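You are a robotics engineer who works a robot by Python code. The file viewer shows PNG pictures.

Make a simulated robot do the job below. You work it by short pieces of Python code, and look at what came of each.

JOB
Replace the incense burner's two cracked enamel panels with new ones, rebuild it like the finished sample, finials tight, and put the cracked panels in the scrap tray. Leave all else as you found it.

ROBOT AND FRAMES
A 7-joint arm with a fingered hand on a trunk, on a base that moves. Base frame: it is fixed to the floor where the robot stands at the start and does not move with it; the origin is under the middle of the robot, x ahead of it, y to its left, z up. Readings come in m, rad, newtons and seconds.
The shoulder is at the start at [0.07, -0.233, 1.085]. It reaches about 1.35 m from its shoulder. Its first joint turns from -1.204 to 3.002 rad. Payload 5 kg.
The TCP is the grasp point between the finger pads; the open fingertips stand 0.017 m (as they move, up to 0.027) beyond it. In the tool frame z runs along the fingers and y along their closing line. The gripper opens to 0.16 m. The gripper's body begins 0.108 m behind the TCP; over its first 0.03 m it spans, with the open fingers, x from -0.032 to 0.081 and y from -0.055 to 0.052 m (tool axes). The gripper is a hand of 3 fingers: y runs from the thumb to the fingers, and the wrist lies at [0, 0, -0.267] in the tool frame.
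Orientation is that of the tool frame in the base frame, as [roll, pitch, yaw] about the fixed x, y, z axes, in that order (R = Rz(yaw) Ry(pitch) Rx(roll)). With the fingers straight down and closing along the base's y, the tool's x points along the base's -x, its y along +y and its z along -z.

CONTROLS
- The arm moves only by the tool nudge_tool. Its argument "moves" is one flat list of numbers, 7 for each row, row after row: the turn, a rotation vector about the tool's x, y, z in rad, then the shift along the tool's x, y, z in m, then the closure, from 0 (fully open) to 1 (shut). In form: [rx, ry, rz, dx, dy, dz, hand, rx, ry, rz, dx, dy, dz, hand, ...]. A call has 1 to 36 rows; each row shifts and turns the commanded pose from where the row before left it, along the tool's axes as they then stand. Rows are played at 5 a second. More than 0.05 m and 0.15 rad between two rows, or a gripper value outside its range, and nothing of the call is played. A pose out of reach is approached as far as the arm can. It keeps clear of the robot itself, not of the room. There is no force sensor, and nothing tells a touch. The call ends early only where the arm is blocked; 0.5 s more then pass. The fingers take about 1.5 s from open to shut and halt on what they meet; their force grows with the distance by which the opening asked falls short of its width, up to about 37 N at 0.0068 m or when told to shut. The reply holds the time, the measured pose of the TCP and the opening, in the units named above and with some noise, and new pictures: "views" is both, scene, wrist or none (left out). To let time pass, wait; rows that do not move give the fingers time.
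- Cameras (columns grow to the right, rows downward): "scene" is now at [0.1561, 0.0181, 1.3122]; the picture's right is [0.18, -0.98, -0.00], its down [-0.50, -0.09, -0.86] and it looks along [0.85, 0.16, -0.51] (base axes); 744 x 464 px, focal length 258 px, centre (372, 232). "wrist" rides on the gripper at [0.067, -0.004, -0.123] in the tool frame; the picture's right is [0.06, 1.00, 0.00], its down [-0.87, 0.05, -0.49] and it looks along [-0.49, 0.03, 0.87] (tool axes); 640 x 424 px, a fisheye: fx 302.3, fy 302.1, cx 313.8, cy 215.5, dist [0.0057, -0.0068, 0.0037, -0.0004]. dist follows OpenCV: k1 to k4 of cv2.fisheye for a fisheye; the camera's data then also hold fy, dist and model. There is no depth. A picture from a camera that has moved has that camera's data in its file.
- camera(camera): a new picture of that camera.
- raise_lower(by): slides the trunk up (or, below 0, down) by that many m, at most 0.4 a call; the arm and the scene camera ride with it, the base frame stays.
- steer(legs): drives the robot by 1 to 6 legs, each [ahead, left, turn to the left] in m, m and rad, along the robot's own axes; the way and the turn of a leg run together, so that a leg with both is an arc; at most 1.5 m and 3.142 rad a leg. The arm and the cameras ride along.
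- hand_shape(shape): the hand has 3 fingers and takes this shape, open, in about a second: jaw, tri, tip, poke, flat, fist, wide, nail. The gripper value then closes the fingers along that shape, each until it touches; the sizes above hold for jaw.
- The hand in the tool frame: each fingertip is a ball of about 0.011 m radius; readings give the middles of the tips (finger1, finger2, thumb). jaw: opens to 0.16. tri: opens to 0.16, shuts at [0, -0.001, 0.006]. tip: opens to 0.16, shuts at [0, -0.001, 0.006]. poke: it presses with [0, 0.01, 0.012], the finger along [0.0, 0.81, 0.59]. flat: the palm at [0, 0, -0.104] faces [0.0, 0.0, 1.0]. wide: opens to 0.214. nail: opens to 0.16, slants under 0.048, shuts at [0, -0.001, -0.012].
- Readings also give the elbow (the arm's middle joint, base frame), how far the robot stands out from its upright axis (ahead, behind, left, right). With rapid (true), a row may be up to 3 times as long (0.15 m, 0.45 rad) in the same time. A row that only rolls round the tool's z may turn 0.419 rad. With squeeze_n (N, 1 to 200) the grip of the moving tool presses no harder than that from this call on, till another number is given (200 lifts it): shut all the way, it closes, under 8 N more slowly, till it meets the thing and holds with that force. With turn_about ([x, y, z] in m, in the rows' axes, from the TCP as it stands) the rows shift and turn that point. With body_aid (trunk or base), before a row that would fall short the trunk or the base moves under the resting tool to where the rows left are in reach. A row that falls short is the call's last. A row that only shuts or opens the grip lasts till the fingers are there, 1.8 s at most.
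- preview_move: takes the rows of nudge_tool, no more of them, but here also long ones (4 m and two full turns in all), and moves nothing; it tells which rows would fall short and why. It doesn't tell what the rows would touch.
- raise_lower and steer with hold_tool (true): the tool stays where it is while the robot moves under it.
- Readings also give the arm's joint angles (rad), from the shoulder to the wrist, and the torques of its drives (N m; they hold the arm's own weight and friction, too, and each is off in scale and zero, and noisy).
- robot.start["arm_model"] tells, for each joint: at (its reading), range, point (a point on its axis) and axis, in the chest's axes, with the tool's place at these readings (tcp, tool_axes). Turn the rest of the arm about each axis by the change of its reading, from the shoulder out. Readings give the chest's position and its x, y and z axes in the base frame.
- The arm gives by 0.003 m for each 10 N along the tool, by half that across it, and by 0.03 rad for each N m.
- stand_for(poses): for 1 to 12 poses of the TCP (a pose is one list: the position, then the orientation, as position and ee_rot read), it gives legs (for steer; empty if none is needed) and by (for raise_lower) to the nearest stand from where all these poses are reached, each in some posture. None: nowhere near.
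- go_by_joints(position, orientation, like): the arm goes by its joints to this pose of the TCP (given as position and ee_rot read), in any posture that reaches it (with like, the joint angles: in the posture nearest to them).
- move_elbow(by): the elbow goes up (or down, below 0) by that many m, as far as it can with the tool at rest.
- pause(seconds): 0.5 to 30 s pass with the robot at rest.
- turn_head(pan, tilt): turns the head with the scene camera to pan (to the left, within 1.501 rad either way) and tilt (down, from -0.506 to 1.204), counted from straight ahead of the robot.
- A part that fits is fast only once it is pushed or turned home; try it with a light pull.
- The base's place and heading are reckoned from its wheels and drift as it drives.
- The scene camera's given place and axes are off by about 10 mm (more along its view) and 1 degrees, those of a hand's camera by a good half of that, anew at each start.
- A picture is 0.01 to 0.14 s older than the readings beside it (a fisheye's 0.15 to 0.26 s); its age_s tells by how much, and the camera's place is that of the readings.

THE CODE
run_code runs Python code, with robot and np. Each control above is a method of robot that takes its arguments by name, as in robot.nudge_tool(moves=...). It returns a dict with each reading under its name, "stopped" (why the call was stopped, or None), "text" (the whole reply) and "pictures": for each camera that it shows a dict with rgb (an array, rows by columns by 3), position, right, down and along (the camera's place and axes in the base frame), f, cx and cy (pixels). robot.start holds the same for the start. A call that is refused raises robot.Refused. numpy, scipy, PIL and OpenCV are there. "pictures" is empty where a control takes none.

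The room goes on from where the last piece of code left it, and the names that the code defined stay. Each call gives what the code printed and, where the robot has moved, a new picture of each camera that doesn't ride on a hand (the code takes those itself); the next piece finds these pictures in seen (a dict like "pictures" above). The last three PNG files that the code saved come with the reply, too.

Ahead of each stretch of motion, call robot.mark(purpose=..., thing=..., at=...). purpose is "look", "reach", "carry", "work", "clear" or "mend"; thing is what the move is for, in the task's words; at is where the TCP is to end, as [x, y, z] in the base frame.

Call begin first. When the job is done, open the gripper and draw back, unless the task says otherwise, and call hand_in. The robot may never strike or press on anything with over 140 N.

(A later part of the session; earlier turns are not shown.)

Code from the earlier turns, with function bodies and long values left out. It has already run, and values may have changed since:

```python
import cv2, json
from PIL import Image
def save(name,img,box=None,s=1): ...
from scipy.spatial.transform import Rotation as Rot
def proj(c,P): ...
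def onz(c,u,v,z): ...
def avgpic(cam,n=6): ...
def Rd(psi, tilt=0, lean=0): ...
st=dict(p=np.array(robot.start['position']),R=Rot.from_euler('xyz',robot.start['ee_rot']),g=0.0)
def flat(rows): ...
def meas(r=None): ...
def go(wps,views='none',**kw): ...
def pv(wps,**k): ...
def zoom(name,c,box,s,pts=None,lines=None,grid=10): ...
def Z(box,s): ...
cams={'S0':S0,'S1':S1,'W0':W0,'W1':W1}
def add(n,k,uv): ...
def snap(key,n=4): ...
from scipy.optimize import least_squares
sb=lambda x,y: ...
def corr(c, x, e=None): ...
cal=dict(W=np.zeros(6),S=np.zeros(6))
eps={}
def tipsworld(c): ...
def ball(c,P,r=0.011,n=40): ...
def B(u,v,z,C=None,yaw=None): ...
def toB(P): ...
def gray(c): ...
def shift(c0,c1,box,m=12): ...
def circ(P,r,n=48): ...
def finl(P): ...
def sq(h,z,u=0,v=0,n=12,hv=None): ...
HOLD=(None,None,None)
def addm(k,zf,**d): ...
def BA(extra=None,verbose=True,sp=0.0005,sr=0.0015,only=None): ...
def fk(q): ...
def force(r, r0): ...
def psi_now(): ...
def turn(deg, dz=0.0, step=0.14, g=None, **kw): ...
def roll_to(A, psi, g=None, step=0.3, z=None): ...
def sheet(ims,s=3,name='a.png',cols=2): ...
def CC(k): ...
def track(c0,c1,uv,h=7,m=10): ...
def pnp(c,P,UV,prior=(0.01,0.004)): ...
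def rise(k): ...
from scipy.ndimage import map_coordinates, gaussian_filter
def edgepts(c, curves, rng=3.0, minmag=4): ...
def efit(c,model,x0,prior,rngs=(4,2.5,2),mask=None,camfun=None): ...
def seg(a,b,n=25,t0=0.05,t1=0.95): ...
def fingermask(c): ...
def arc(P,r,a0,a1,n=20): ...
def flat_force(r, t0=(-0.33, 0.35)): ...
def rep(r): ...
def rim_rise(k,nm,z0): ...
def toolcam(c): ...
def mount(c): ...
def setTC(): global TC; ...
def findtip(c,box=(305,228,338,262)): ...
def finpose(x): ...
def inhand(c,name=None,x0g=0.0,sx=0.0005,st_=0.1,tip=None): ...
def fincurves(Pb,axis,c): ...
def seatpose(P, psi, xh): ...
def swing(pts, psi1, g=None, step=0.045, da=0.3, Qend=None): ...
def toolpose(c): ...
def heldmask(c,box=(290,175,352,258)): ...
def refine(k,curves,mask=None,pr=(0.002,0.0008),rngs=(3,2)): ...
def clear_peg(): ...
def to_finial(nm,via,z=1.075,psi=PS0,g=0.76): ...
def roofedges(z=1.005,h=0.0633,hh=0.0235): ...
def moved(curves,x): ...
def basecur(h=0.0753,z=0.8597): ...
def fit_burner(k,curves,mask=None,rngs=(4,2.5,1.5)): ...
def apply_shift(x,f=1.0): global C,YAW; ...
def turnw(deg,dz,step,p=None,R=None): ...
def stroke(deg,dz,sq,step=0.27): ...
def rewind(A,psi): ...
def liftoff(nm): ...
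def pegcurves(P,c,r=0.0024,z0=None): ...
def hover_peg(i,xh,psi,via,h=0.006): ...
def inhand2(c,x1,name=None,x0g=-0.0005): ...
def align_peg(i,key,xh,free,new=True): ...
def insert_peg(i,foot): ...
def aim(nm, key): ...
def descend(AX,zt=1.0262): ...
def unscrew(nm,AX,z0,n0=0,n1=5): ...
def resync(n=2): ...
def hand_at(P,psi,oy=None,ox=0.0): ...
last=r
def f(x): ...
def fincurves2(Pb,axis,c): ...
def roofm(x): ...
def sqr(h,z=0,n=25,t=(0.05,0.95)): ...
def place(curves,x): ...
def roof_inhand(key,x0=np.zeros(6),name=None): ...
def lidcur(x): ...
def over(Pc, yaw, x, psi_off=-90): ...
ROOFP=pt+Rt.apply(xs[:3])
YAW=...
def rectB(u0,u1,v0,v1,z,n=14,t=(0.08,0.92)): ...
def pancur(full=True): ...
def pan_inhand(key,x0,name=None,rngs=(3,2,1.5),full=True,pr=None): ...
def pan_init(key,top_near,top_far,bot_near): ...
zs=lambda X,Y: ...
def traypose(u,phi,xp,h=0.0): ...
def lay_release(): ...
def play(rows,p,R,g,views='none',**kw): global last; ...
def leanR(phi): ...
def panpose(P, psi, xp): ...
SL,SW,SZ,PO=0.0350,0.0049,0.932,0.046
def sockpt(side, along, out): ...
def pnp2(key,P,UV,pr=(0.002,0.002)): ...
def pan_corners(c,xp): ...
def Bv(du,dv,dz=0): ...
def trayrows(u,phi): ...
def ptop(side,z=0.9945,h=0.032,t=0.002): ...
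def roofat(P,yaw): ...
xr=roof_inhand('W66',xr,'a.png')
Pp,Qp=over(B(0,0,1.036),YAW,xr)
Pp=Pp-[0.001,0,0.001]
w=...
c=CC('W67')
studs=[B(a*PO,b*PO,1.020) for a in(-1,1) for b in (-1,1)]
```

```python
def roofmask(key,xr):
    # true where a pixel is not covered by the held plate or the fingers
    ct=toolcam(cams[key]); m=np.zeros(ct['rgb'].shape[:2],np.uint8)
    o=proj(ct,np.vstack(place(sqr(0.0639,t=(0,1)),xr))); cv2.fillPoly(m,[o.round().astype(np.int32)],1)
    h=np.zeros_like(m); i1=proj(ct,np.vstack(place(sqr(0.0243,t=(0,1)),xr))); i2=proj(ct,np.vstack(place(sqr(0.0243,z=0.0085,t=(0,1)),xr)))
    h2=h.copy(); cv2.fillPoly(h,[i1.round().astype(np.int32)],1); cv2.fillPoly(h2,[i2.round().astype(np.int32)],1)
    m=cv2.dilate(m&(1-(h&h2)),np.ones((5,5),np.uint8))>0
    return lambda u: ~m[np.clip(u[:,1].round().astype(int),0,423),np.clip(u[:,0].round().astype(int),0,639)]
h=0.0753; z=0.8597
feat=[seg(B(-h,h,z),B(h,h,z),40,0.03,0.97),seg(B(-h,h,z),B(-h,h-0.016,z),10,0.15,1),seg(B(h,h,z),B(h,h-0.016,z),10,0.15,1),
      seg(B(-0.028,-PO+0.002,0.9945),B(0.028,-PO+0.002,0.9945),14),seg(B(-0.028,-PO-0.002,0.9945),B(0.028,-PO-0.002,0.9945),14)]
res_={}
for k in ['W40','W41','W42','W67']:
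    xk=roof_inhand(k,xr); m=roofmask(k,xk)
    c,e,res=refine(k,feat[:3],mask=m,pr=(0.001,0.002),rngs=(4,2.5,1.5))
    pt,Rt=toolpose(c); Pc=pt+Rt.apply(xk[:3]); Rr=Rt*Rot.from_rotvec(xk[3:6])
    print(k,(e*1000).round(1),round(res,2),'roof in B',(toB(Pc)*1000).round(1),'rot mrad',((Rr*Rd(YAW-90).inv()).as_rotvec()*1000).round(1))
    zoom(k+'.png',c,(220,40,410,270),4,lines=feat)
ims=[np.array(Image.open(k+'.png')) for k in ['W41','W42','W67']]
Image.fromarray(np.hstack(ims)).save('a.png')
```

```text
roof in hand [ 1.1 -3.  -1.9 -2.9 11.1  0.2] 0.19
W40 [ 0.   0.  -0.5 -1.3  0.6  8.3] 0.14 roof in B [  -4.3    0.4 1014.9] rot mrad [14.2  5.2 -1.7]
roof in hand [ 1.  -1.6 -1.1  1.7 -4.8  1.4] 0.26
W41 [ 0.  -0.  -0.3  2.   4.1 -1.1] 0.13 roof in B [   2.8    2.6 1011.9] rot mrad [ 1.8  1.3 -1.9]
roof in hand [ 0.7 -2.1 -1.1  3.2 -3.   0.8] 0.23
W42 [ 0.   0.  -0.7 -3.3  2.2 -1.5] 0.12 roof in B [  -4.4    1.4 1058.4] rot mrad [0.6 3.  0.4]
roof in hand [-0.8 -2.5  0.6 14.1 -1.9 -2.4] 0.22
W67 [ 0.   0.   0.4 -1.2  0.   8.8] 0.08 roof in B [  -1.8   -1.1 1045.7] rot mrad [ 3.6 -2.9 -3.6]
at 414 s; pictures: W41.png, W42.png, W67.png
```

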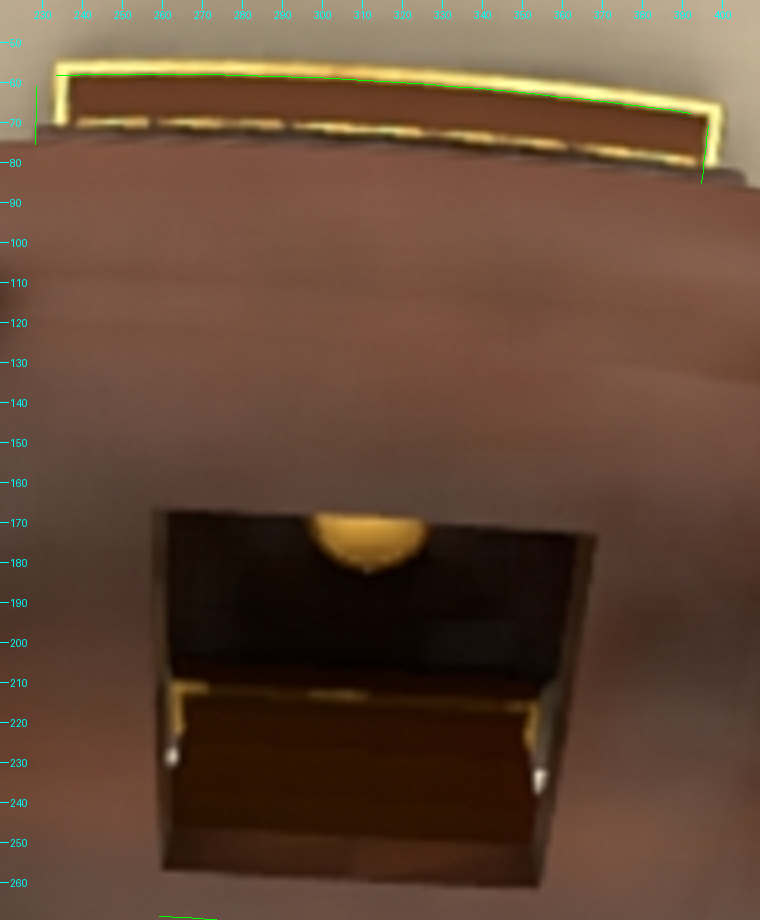

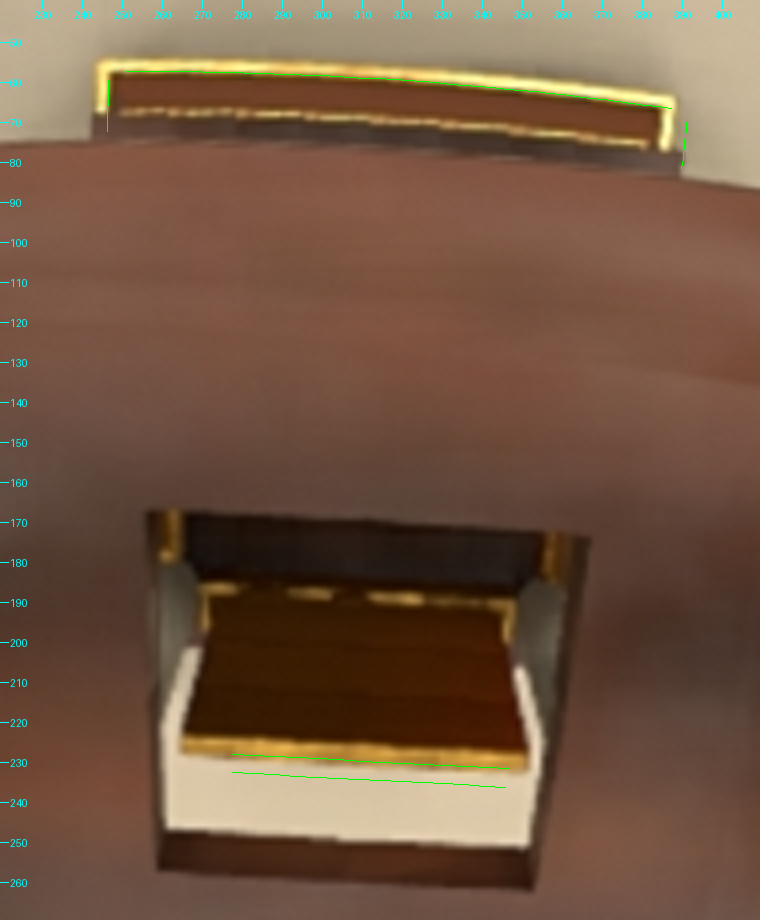

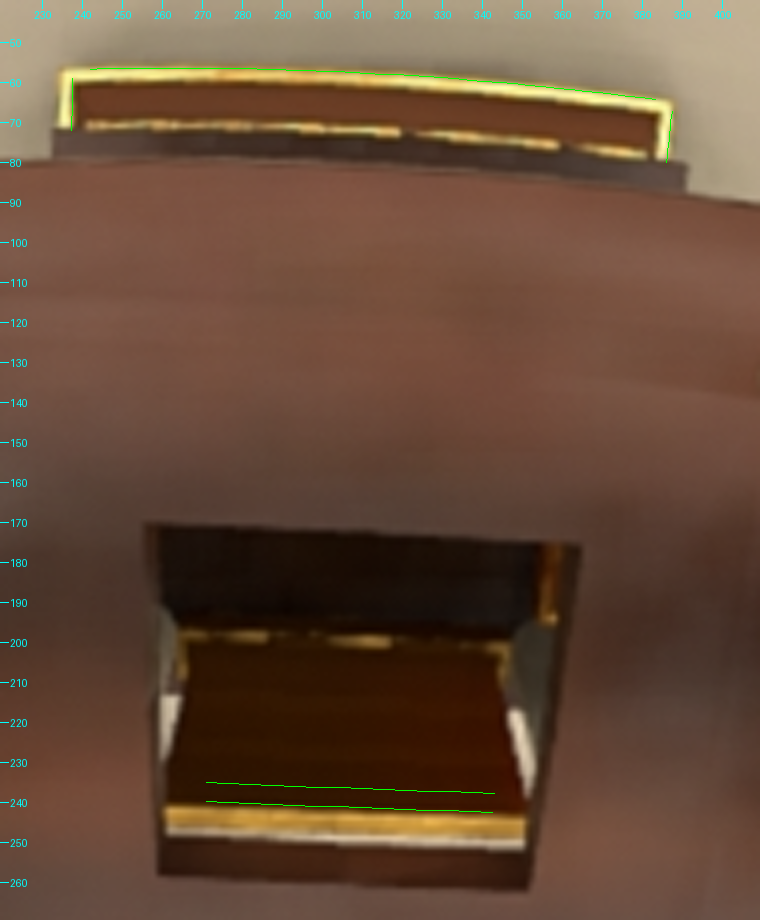

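```python
def ridgepts(c,curves,rng=5.0):
    im=c['rgb'].astype(float); y=gaussian_filter(np.clip((im[...,0]+im[...,1])/2-im[...,2]*0.6,0,None),0.5); out=[]; ts=np.arange(-rng,rng+.01,0.25)
    for L in curves:
        uv=proj(c,L); t=np.gradient(uv,axis=0); t/=np.linalg.norm(t,axis=1)[:,None]+1e-9; n=np.stack([-t[:,1],t[:,0]],1)
        S=uv[:,None,:]+ts[None,:,None]*n[:,None,:]
        V=map_coordinates(y,[S[...,1],S[...,0]],order=1,mode='nearest'); j=V.argmax(1); mx=V.max(1); off=[];ok=[]
        for v,jj,m in zip(V,j,mx):
            l=v[:jj+1].min(); r_=v[jj:].min()
            if min(m-l,m-r_)<10: off.append(0); ok.append(False); continue
            a=jj
            while a>0 and v[a]>(m+l)/2: a-=1
            b=jj
            while b<len(v)-1 and v[b]>(m+r_)/2: b+=1
            ta=np.interp((m+l)/2,[v[a],v[a+1]],[ts[a],ts[a+1]]); tb=np.interp((m+r_)/2,[v[b],v[b-1]],[ts[b],ts[b-1]])
            off.append((ta+tb)/2); ok.append(True)
        out.append((uv+np.array(off)[:,None]*n,n,np.array(ok)))
    return out
def rrefine(k,curves,mask,pr=(0.001,0.003),rngs=(6,4,4)):
    c0=corr(cams[k],cal['W']); e=np.zeros(6); prior=np.array([pr[0]]*2+[0.01]+[pr[1]]*2+[0.001])
    for rng in rngs:
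        E=[(u,n,ok&mask(u)) for u,n,ok in ridgepts(corr(c0,np.zeros(6),e),curves,rng)]
        f=lambda e: np.concatenate([(((proj(corr(c0,np.zeros(6),e),L)-u)*n).sum(1))[ok]/0.3 for L,(u,n,ok) in zip(curves,E)]+[e/prior])
        o=least_squares(f,e,loss='cauchy',x_scale=0.001); e=o.x
    eps[k]=e; c=CC(k)
    print('  per-curve',[(int(ok.sum()),round(float(np.median((((proj(c,L)-u)*n).sum(1))[ok])),2) if ok.any() else None) for L,(u,n,ok) in zip(curves,E)])
    return c,e
h=0.0741
feat=[seg(B(-h,h,z),B(h,h,z),30,0.05,0.95),seg(B(-h,h,z),B(-h,h-0.012,z),10,0.3,1),seg(B(h,h,z),B(h,h-0.012,z),10,0.3,1),
      seg(sockpt('R',-1,-1),sockpt('R',1,-1),20,0.08,0.92),seg(sockpt('R',-1,-1),sockpt('R',-1,1),8,0.3,0.9),seg(sockpt('R',1,-1),sockpt('R',1,1),8,0.3,0.9)]
ims=[]
for k in ['W39','W40','W41','W42','W67']:
    xk=roof_inhand(k,xr if k!='W39' else np.array([0.001,-0.002,-0.001,0,0,0])); m=roofmask(k,xk)
    c,e=rrefine(k,feat,m)
    pt,Rt=toolpose(c); Pc=pt+Rt.apply(xk[:3]); Rr=Rt*Rot.from_rotvec(xk[3:6])
    print(k,(e*1000).round(1),'roof in B',(toB(Pc)*1000).round(1),'rot mrad',((Rr*Rd(YAW-90).inv()).as_rotvec()*1000).round(1))
    zoom('a.png',c,(220,40,410,270),3,lines=feat+ptop('R')); ims.append(np.array(Image.open('a.png')))
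Image.fromarray(np.hstack(ims[2:])).save('a.png')
```

```text
roof in hand [ 1.5 -0.1 -0.1  4.8 -3.   1.6] 0.2
  per-curve [(30, 0.01), (10, 0.04), (10, -0.04), (4, -1.97), (0, None), (8, 0.04)]
W39 [ 0.1 -5.6 -0.5 -0.7 -0.1  4. ] roof in B [  -0.7    0.5 1008.9] rot mrad [-1.1  1.5 -2.1]
roof in hand [ 1.1 -3.  -1.9 -2.9 11.1  0.2] 0.19
  per-curve [(30, 0.02), (10, 0.06), (10, -1.88), (7, -0.08), (8, 0.04), (0, None)]
W40 [-0.  -0.2  0.4 -0.9  1.1 -0.1] roof in B [  -3.7    0.7 1006.5] rot mrad [14.2  5.  -0.7]
roof in hand [ 1.  -1.6 -1.1  1.7 -4.8  1.4] 0.26
  per-curve [(30, 0.02), (10, 0.22), (10, -0.12), (4, -1.85), (8, -0.21), (8, 0.16)]
W41 [ 0.4  0.4  0.4  0.1 -0.1  1.8] roof in B [  -0.7   -0.4 1014.8] rot mrad [ 2.3  1.8 -1.2]
roof in hand [ 0.7 -2.1 -1.1  3.2 -3.   0.8] 0.23
  per-curve [(30, 0.02), (10, 0.07), (10, -0.1), (13, -1.53), (7, 0.05), (8, -0.04)]
W42 [-0.3 -0.1 -2.2  0.8  1.   0.9] roof in B [  -1.1   -1.4 1060.8] rot mrad [ 0.2  2.9 -1.1]
roof in hand [-0.8 -2.5  0.6 14.1 -1.9 -2.4] 0.22
  per-curve [(30, 0.02), (10, 1.35), (10, -0.07), (10, -0.18), (3, 0.85), (8, -0.05)]
W67 [-0.2 -8.7  0.4 -1.   1.3  0.5] roof in B [  -1.    -0.  1037.3] rot mrad [  3.4 -11.6  -3.7]
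at 414 s; pictures: a.png
```

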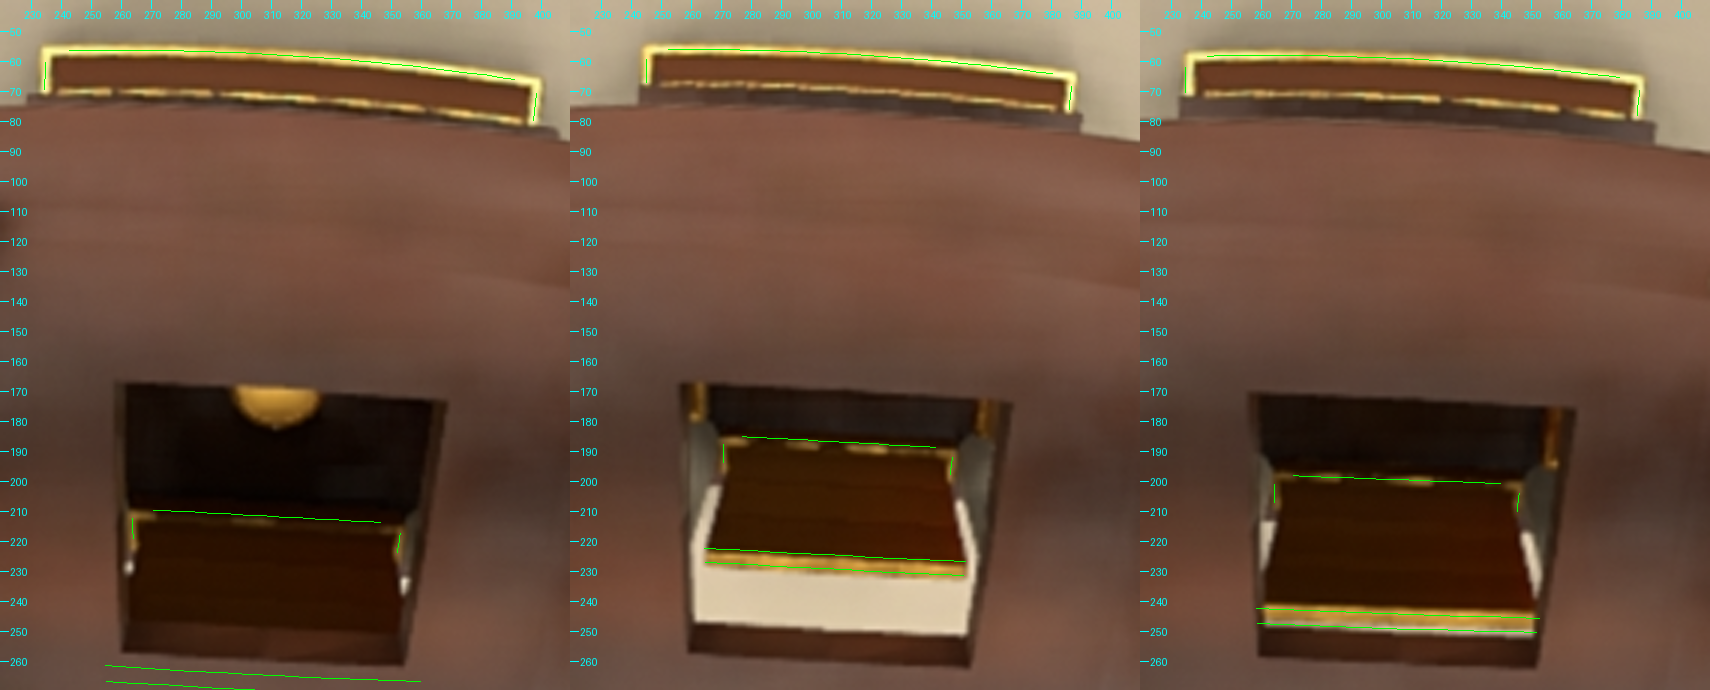

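```python
for k in ['W39','W40','W41','W42','W67']: eps.pop(k,None)
Qn=Rot.from_rotvec([-0.003,0.003,0.002])*st['R']
r=go([(st['p']+Bv(0.0006,0.0,-0.0062),Qn,None,0.003),HOLD,HOLD])
c=snap('W68',6); xr=roof_inhand('W68',xr)
ct=toolcam(c)
def holecur(a,b,z,r=0.00375): 
    t=np.linspace(0,2*np.pi,25); return np.stack([a*PO+r*np.cos(t),b*PO+r*np.sin(t),z+0*t],1)
ims=[]
for box in [(190,100,230,140),(395,110,435,150)]:
    zoom('a.png',ct,box,16,lines=place([holecur(a,b,zz) for a in(-1,1) for b in(-1,1) for zz in (0,0.0085)],xr)); ims.append(np.array(Image.open('a.png')))
Image.fromarray(np.hstack(ims)).save('a.png')
sheet([c['rgb'][100:140,190:230],c['rgb'][110:150,395:435]],s=16,name='b.png')
```

```text
t 415.4  B [0.0026 0.0013 1.0304] err [0.3 0.2 0.9] rot [  9. -11.  -4.] w 0.1216 q7 2.539 Fxy [-0.7 -0.2] tq [51.61, -16.02, -0.06]
roof in hand [-0.7 -2.5  0.5 14.2 -2.6 -1.3] 0.18
at 415 s; pictures: scene, a.png, b.png
```

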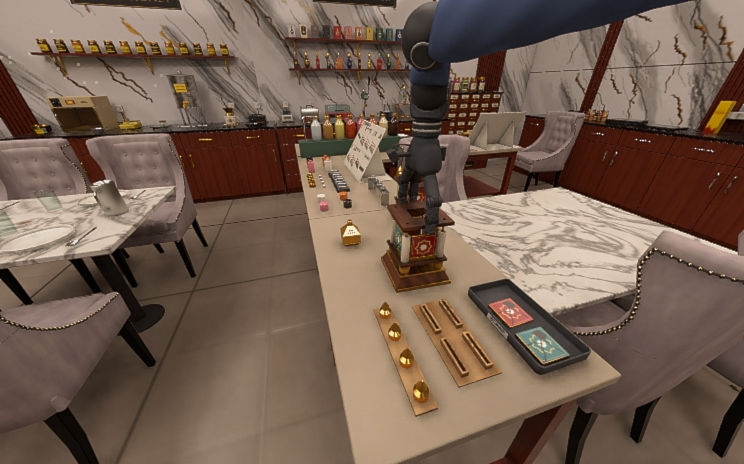

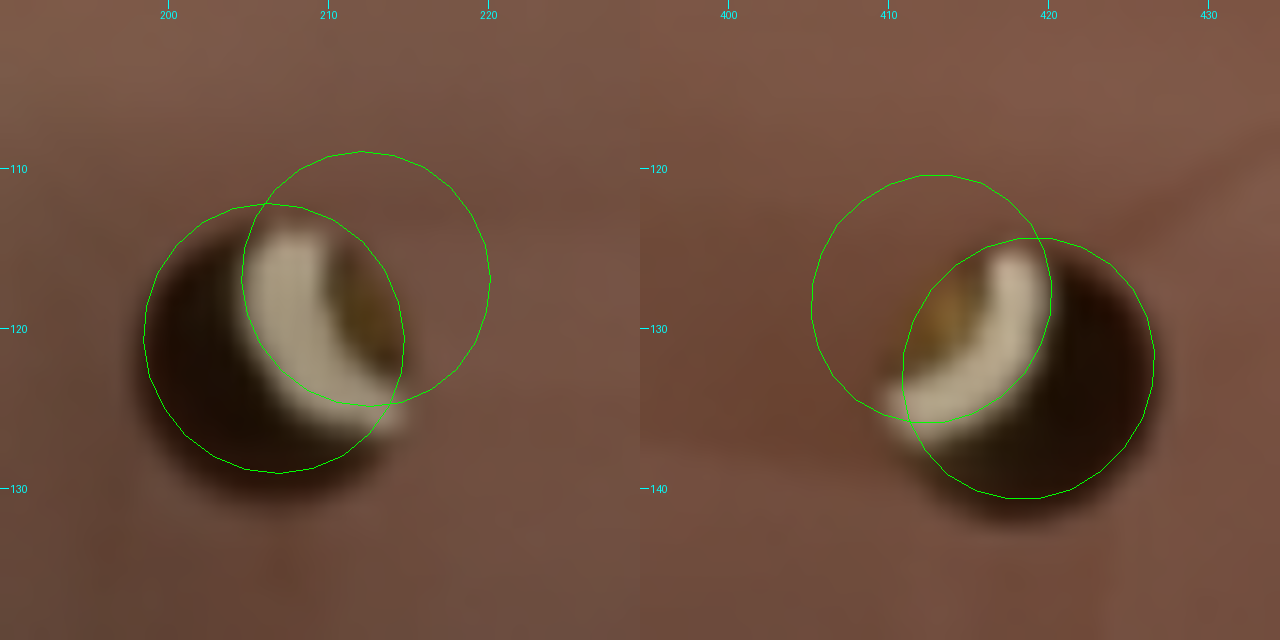

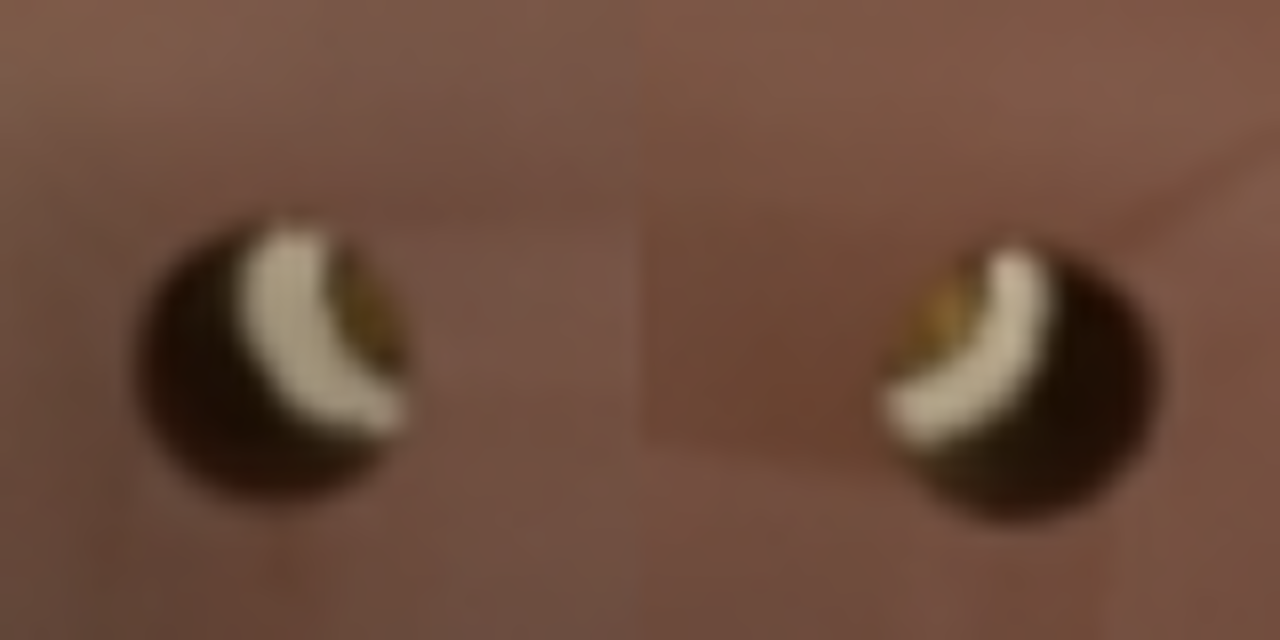

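```python
r0=last; p0=st['p']+Bv(0.0002,-0.0002,0)
r=go([(p0+[0,0,-0.008],None,None,0.002)]); F=force(r,r0); print(F.round(1))
c=snap('W69'); x2=roof_inhand('W69',xr)
save('a.png',c['rgb'],box=(150,60,480,330),s=3)
```

```text
t 416.7  B [0.0032 0.0009 1.0239] err [0.9 0.2 2.4] rot [  9. -11.  -4.] w 0.1216 q7 2.545 Fxy [-0.5 -0.4] tq [50.3, -16.13, -0.2]
[-0.3  0.2  1. ]
roof in hand [-0.9 -2.5  0.6 12.3 -0.7 -2.9] 0.21
at 417 s; pictures: scene, a.png
```

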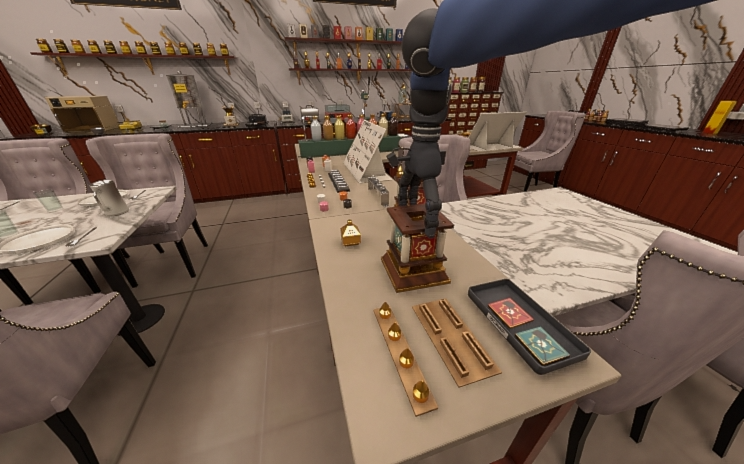

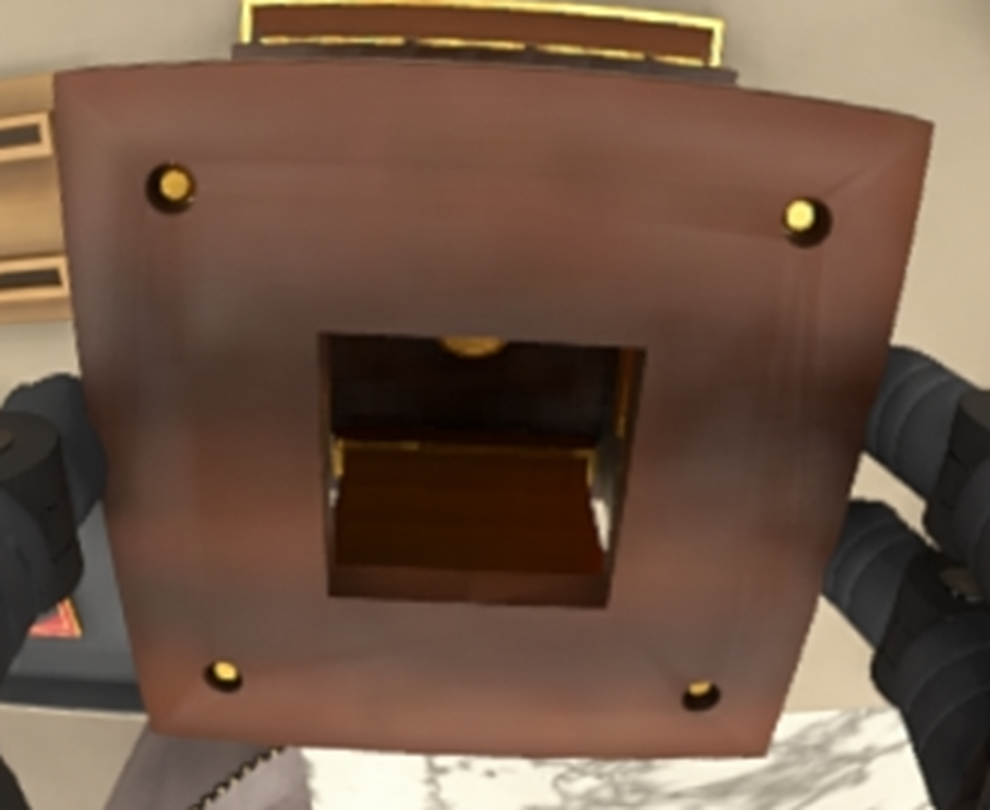

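```python
p0=st['p'].copy()
r=go([(p0+[0,0,-0.014],None,None,0.005),(p0+[0,0,-0.0195],None,None,0.002)]); F=force(r,r0); print(F.round(1))
c=snap('W70'); x2=roof_inhand('W70',xr)
save('a.png',c['rgb'],box=(150,60,480,330),s=3); save('b.png',cams['W39']['rgb'],box=(150,60,480,330),s=3)
```

```text
t 418.4  B [0.0032 0.0015 1.004 ] err [0.6 0.8 2. ] rot [ 6. -5. -4.] w 0.1203 q7 2.557 Fxy [-1.9 -1. ] tq [47.58, -13.6, 0.04]
[-1.2 -0.6  8.8]
roof in hand [ -1.   -3.1  -2.1 -16.7 -16.3  -2. ] 0.22
at 418 s; pictures: scene, a.png, b.png
```

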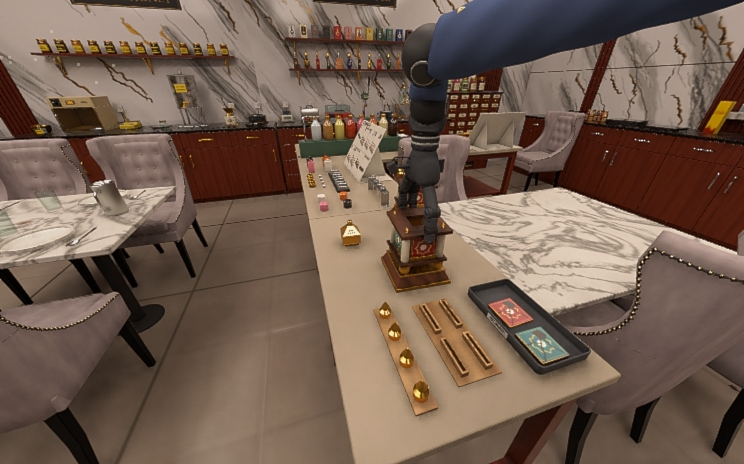

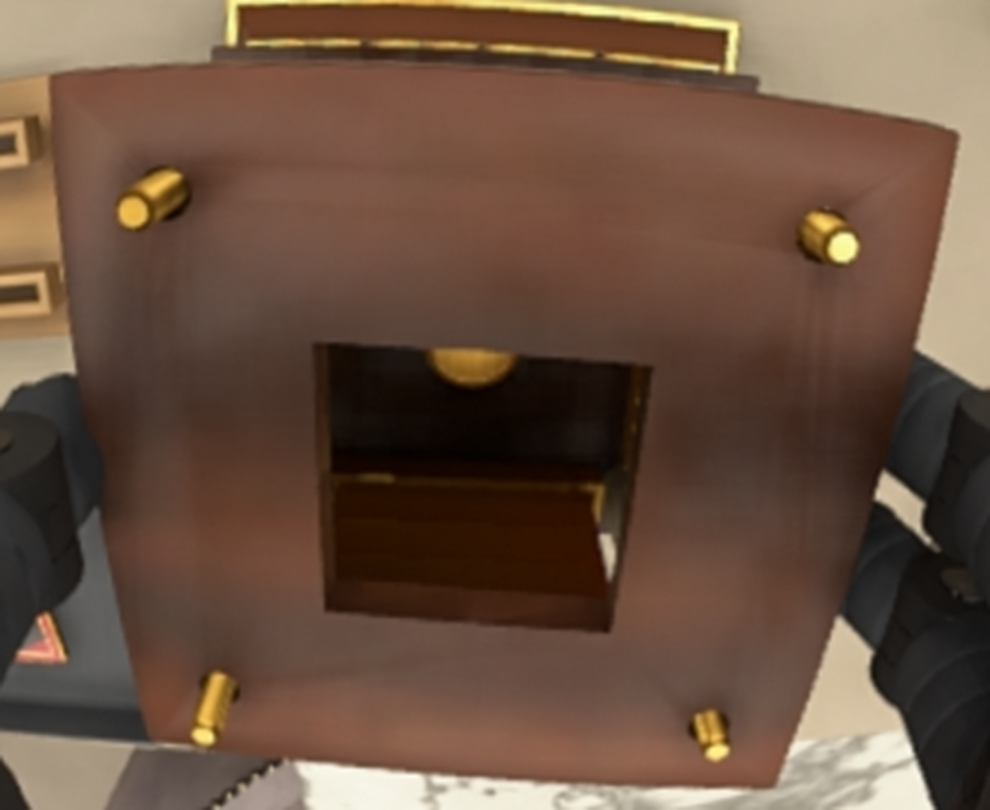

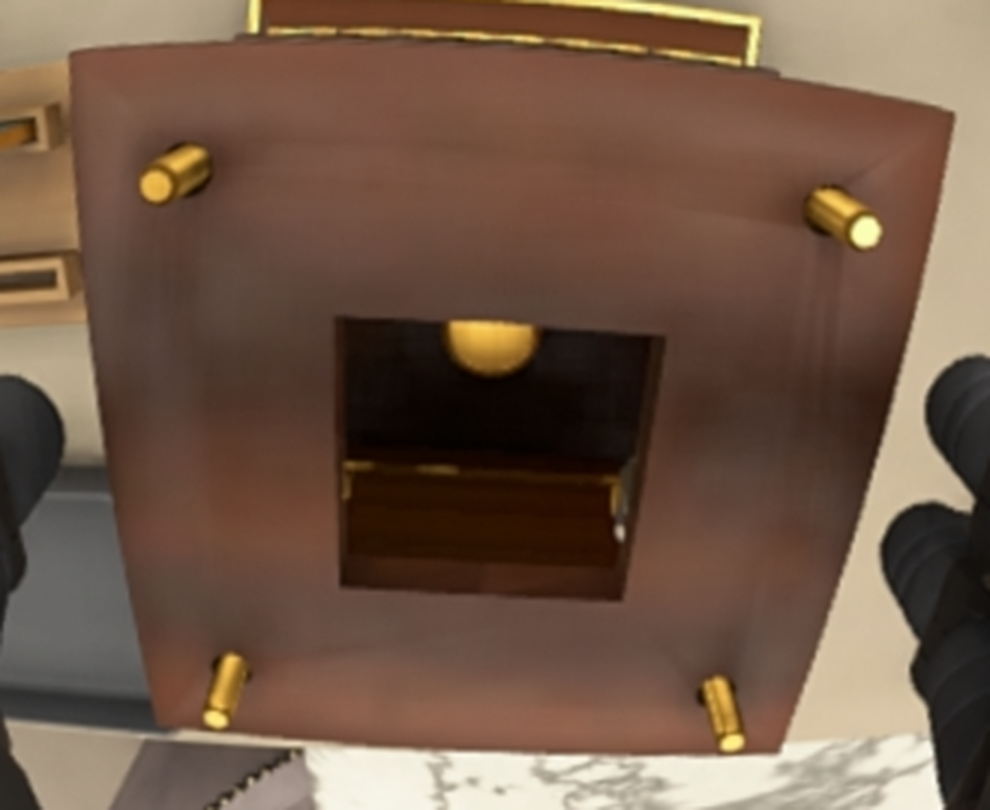

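```python
s=avgpic('scene',8); cams['S6']=s
save('a.png',s['rgb'],box=(380,190,460,280),s=12)
# stud tips in W63 for the camera fix
c=corr(cams['W63'],cal['W']); z63=Z((140,40,360,280),5)
UV=[z63(70,350),z63(895,348),z63(845,1085)]
P=[B(PO,-PO,1.020),B(-PO,-PO,1.020),B(-PO,PO,1.020)]
UV+= [z63(322,98),z63(1030,112),z63(970,766)]; P+=[B(0.0741,-0.0741,0.8597),B(-0.0741,-0.0741,0.8597),B(-0.0741,0.0741,0.8597)]
c=pnp2('W63',P,UV)
zoom('b.png',c,(150,70,350,270),6,lines=sum([ptop(s_) for s_ in 'NFLR'],[])+[np.array([sockpt(s_,-1,-1),sockpt(s_,1,-1),sockpt(s_,1,1),sockpt(s_,-1,1),sockpt(s_,-1,-1)]) for s_ in 'NFLR'],pts=studs)
```

```text
cam [-1.6  0.9  3.   1.9 -0.8  2.6] res [0.2 0.5 0.2 0.8 1.  1.2]
at 418 s; pictures: a.png, b.png
```

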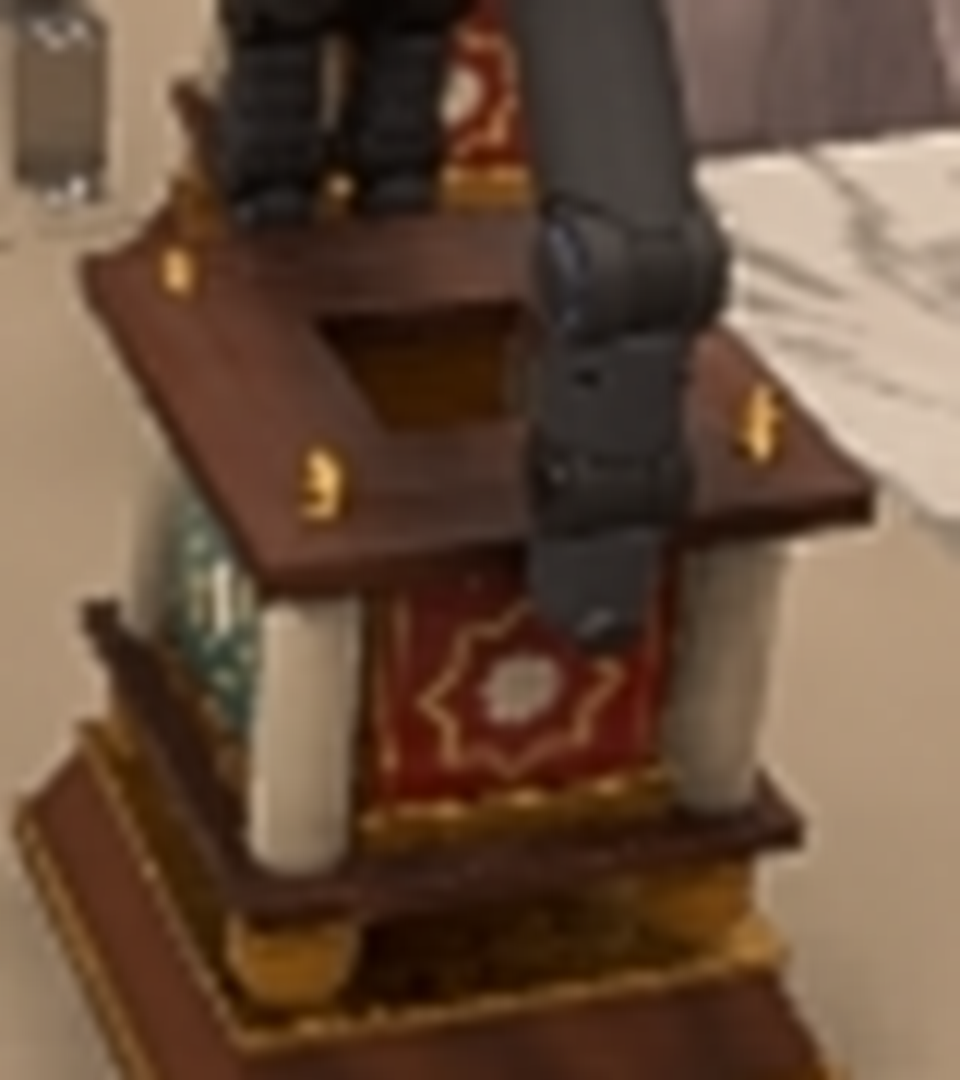

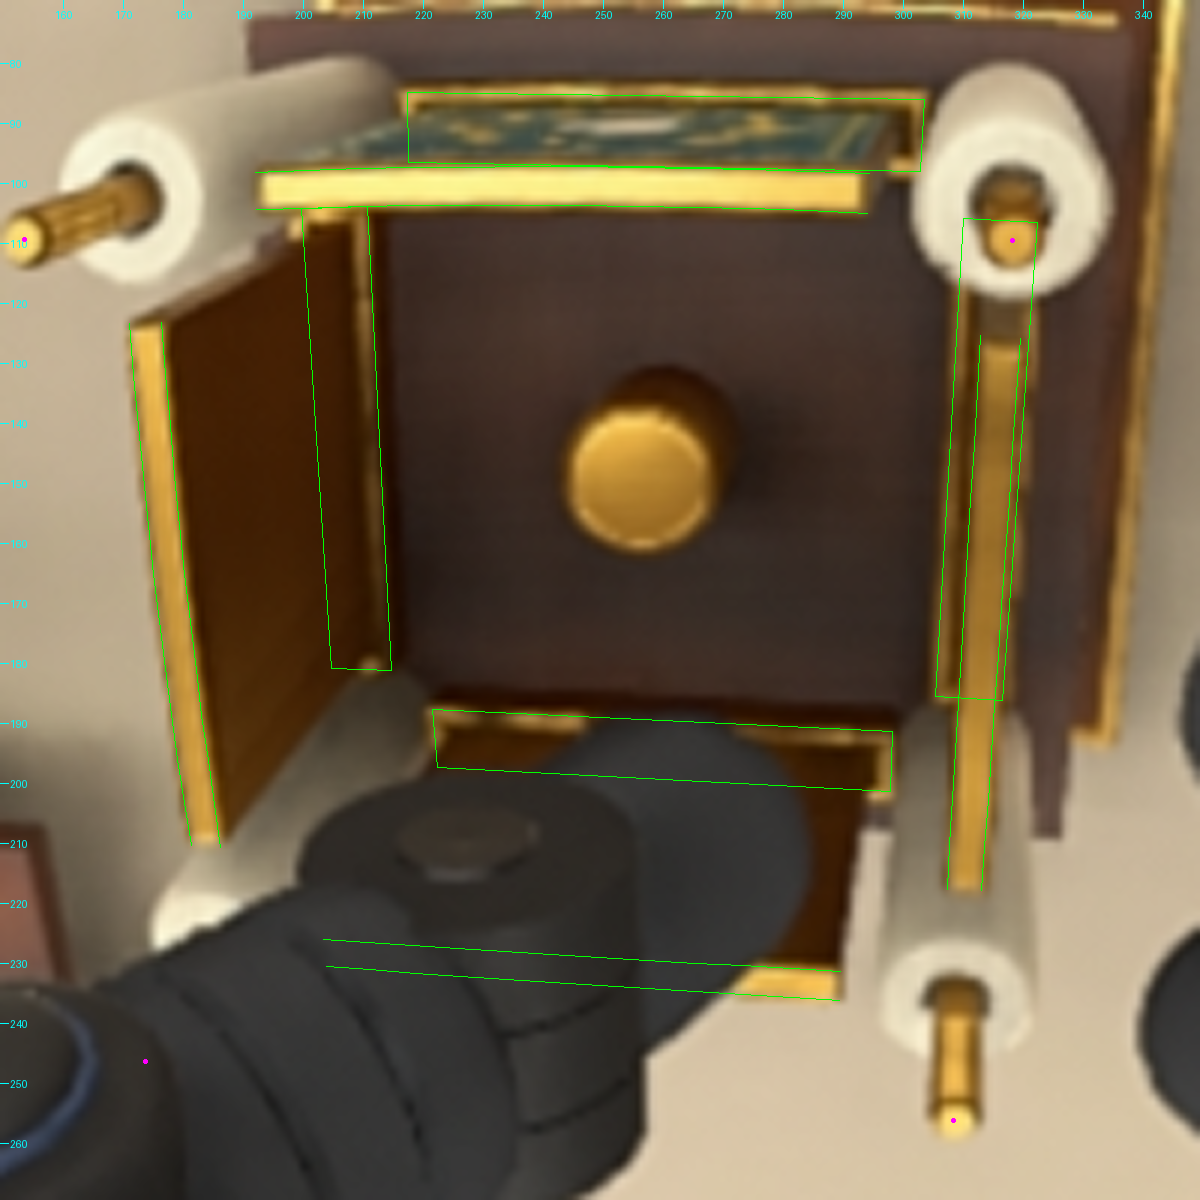

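```python
ct=toolcam(cams['W70']); z70=lambda X,Y:(150+X/3-.5,60+Y/3-.5)
UV=np.array([z70(50,75),z70(958,133),z70(778,786),z70(148,738),z70(313,343),z70(652,366),z70(611,632),z70(325,609)])
Pl=np.array([[a*hh,b*hh,0] for hh in (0.0639,0.0243) for a,b in [(1,-1),(1,1),(-1,1),(-1,-1)]])
o=least_squares(lambda x:(proj(ct,place([Pl],x)[0])-UV).ravel(),xr); print((o.x*1000).round(1),np.abs(o.fun).max())
x70=roof_inhand('W70',o.x); print(last['fingertips'])
ims=[]
for k in cams:
    if k[0]=='W' and 46<=int(k[1:])<=62:
        c=CC(k); uv=proj(c,ROOFP)[0]; d=ROOFP-c['position']; el=np.degrees(np.arctan2(-d[2],np.hypot(*d[:2])))
        print(k,uv.round(0),round(el,1),round(np.linalg.norm(d),2))
        if 40<uv[0]<600 and 30<uv[1]<394: ims.append(c['rgb'][int(uv[1])-30:int(uv[1])+30,int(uv[0])-40:int(uv[0])+40])
sheet(ims,s=5,cols=4)
save('b.png',cams['S5']['rgb'],box=(320,205,385,255),s=14)
```

```text
[ -1.5  -2.6  -4.1 -47.2  -0.5  -5.7] 1.2068048898294705
roof in hand [ -0.9  -2.6  -4.6 -43.8  -5.5  -2.6] 0.21
[[0.0145, 0.0692, 0.0071], [-0.0151, 0.0686, 0.0059], [-0.0002, -0.0748, 0.0059]]
W46 [385. 298.] 43.3 0.39
W47 [392. 340.] 35.4 0.35
W48 [378. 278.] 47.2 0.41
W49 [360. 417.] 21.6 0.49
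W50 [360. 413.] 22.4 0.49
W51 [381. 283.] 44.4 0.4
W52 [394. 325.] 36.3 0.35
W53 [396. 332.] 34.6 0.35
W54 [122. 251.] 39.9 0.42
W55 [133. 235.] 43.7 0.44
W56 [350. 437.] 18.4 0.58
W57 [355. 464.] 13.3 0.57
W58 [351. 432.] 19.1 0.58
W59 [130. 256.] 41.3 0.43
W60 [105. 290.] 33.7 0.38
W61 [ 98. 295.] 32.0 0.38
W62 [ 98. 295.] 32.0 0.38
at 418 s; pictures: a.png, b.png
```

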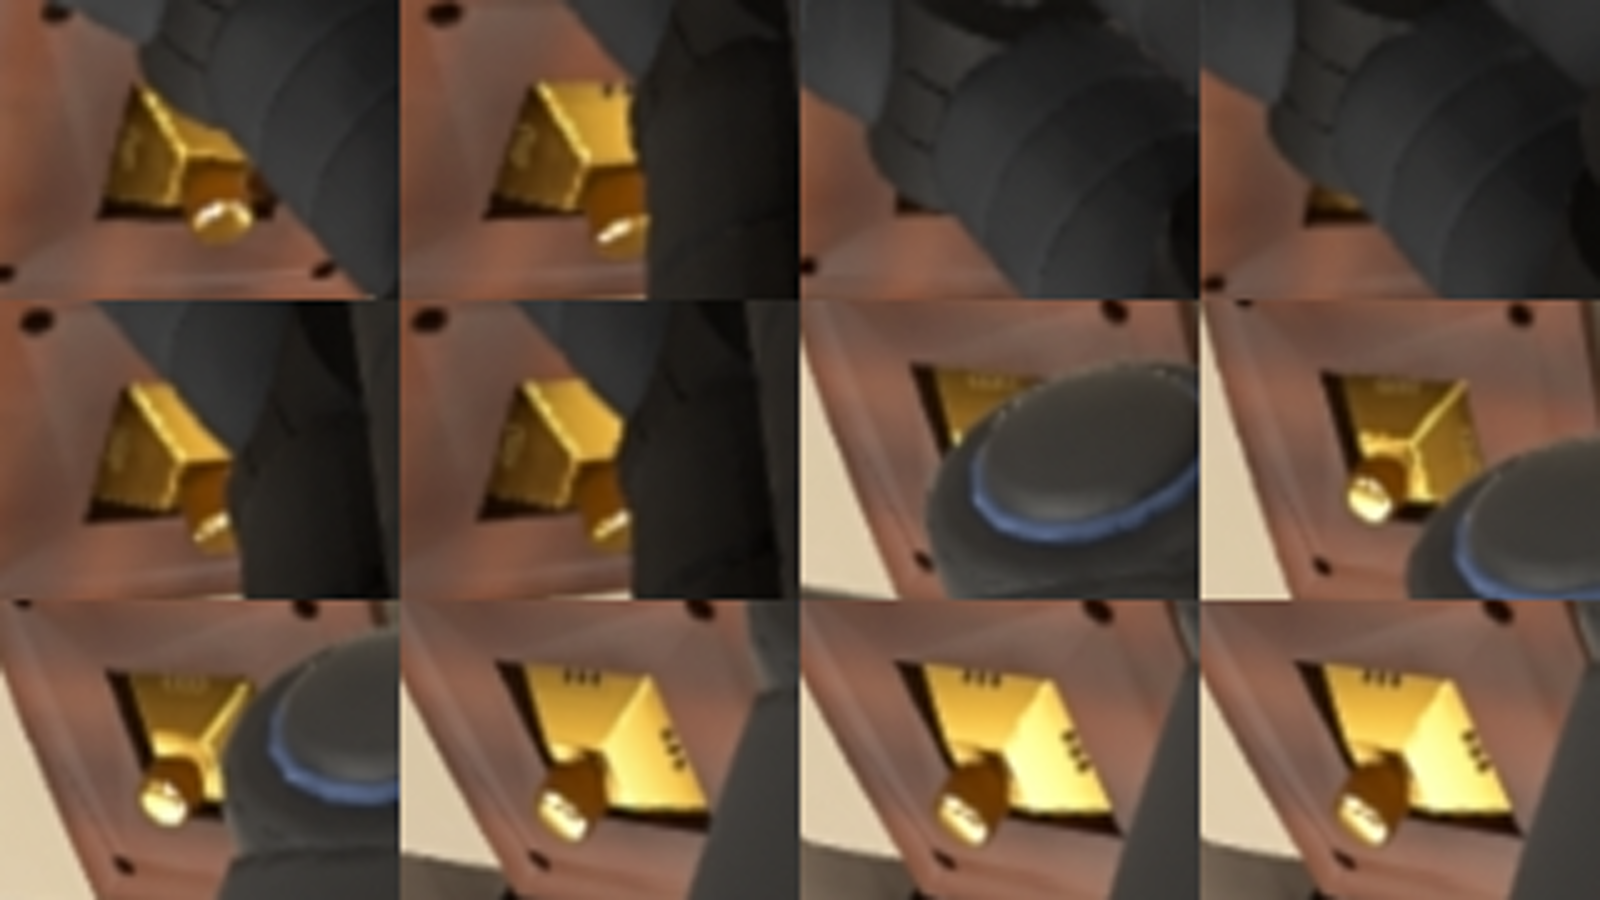

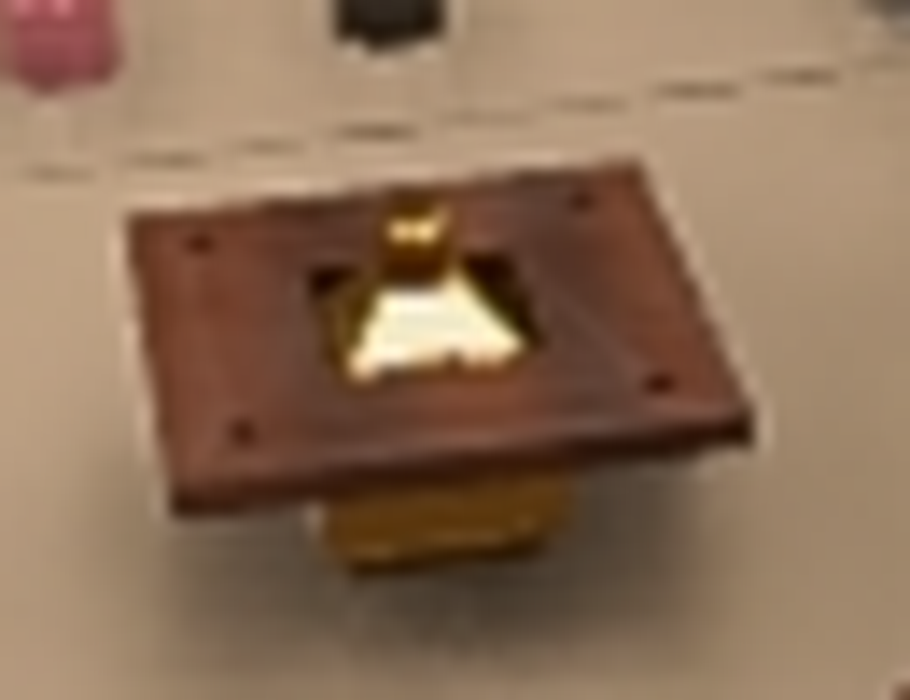

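```python
ims=[]
for k,xx in (('W69',np.array([-0.9,-2.5,0.6,12.3,-0.7,-2.9])/1000),('W70',x70),('W39',np.array([1.5,-0.1,-0.1,4.8,-3,1.6])/1000)):
    ct=toolcam(cams[k])
    for a,b in [(1,-1),(1,1),(-1,-1),(-1,1)]:
        uv=proj(ct,place([np.array([[a*PO,b*PO,0]])],xx)[0])[0].round().astype(int)
        ims.append(cams[k]['rgb'][uv[1]-16:uv[1]+24,uv[0]-20:uv[0]+20])
sheet(ims,s=9,cols=4)
c=cams['W62']; sheet([c['rgb'][110:170,60:130],c['rgb'][290:350,280:350],cams['W63']['rgb'][75:135,140:210],cams['W63']['rgb'][210:270,275:345]],s=9,name='b.png')
```

```text
at 418 s; pictures: a.png, b.png
```

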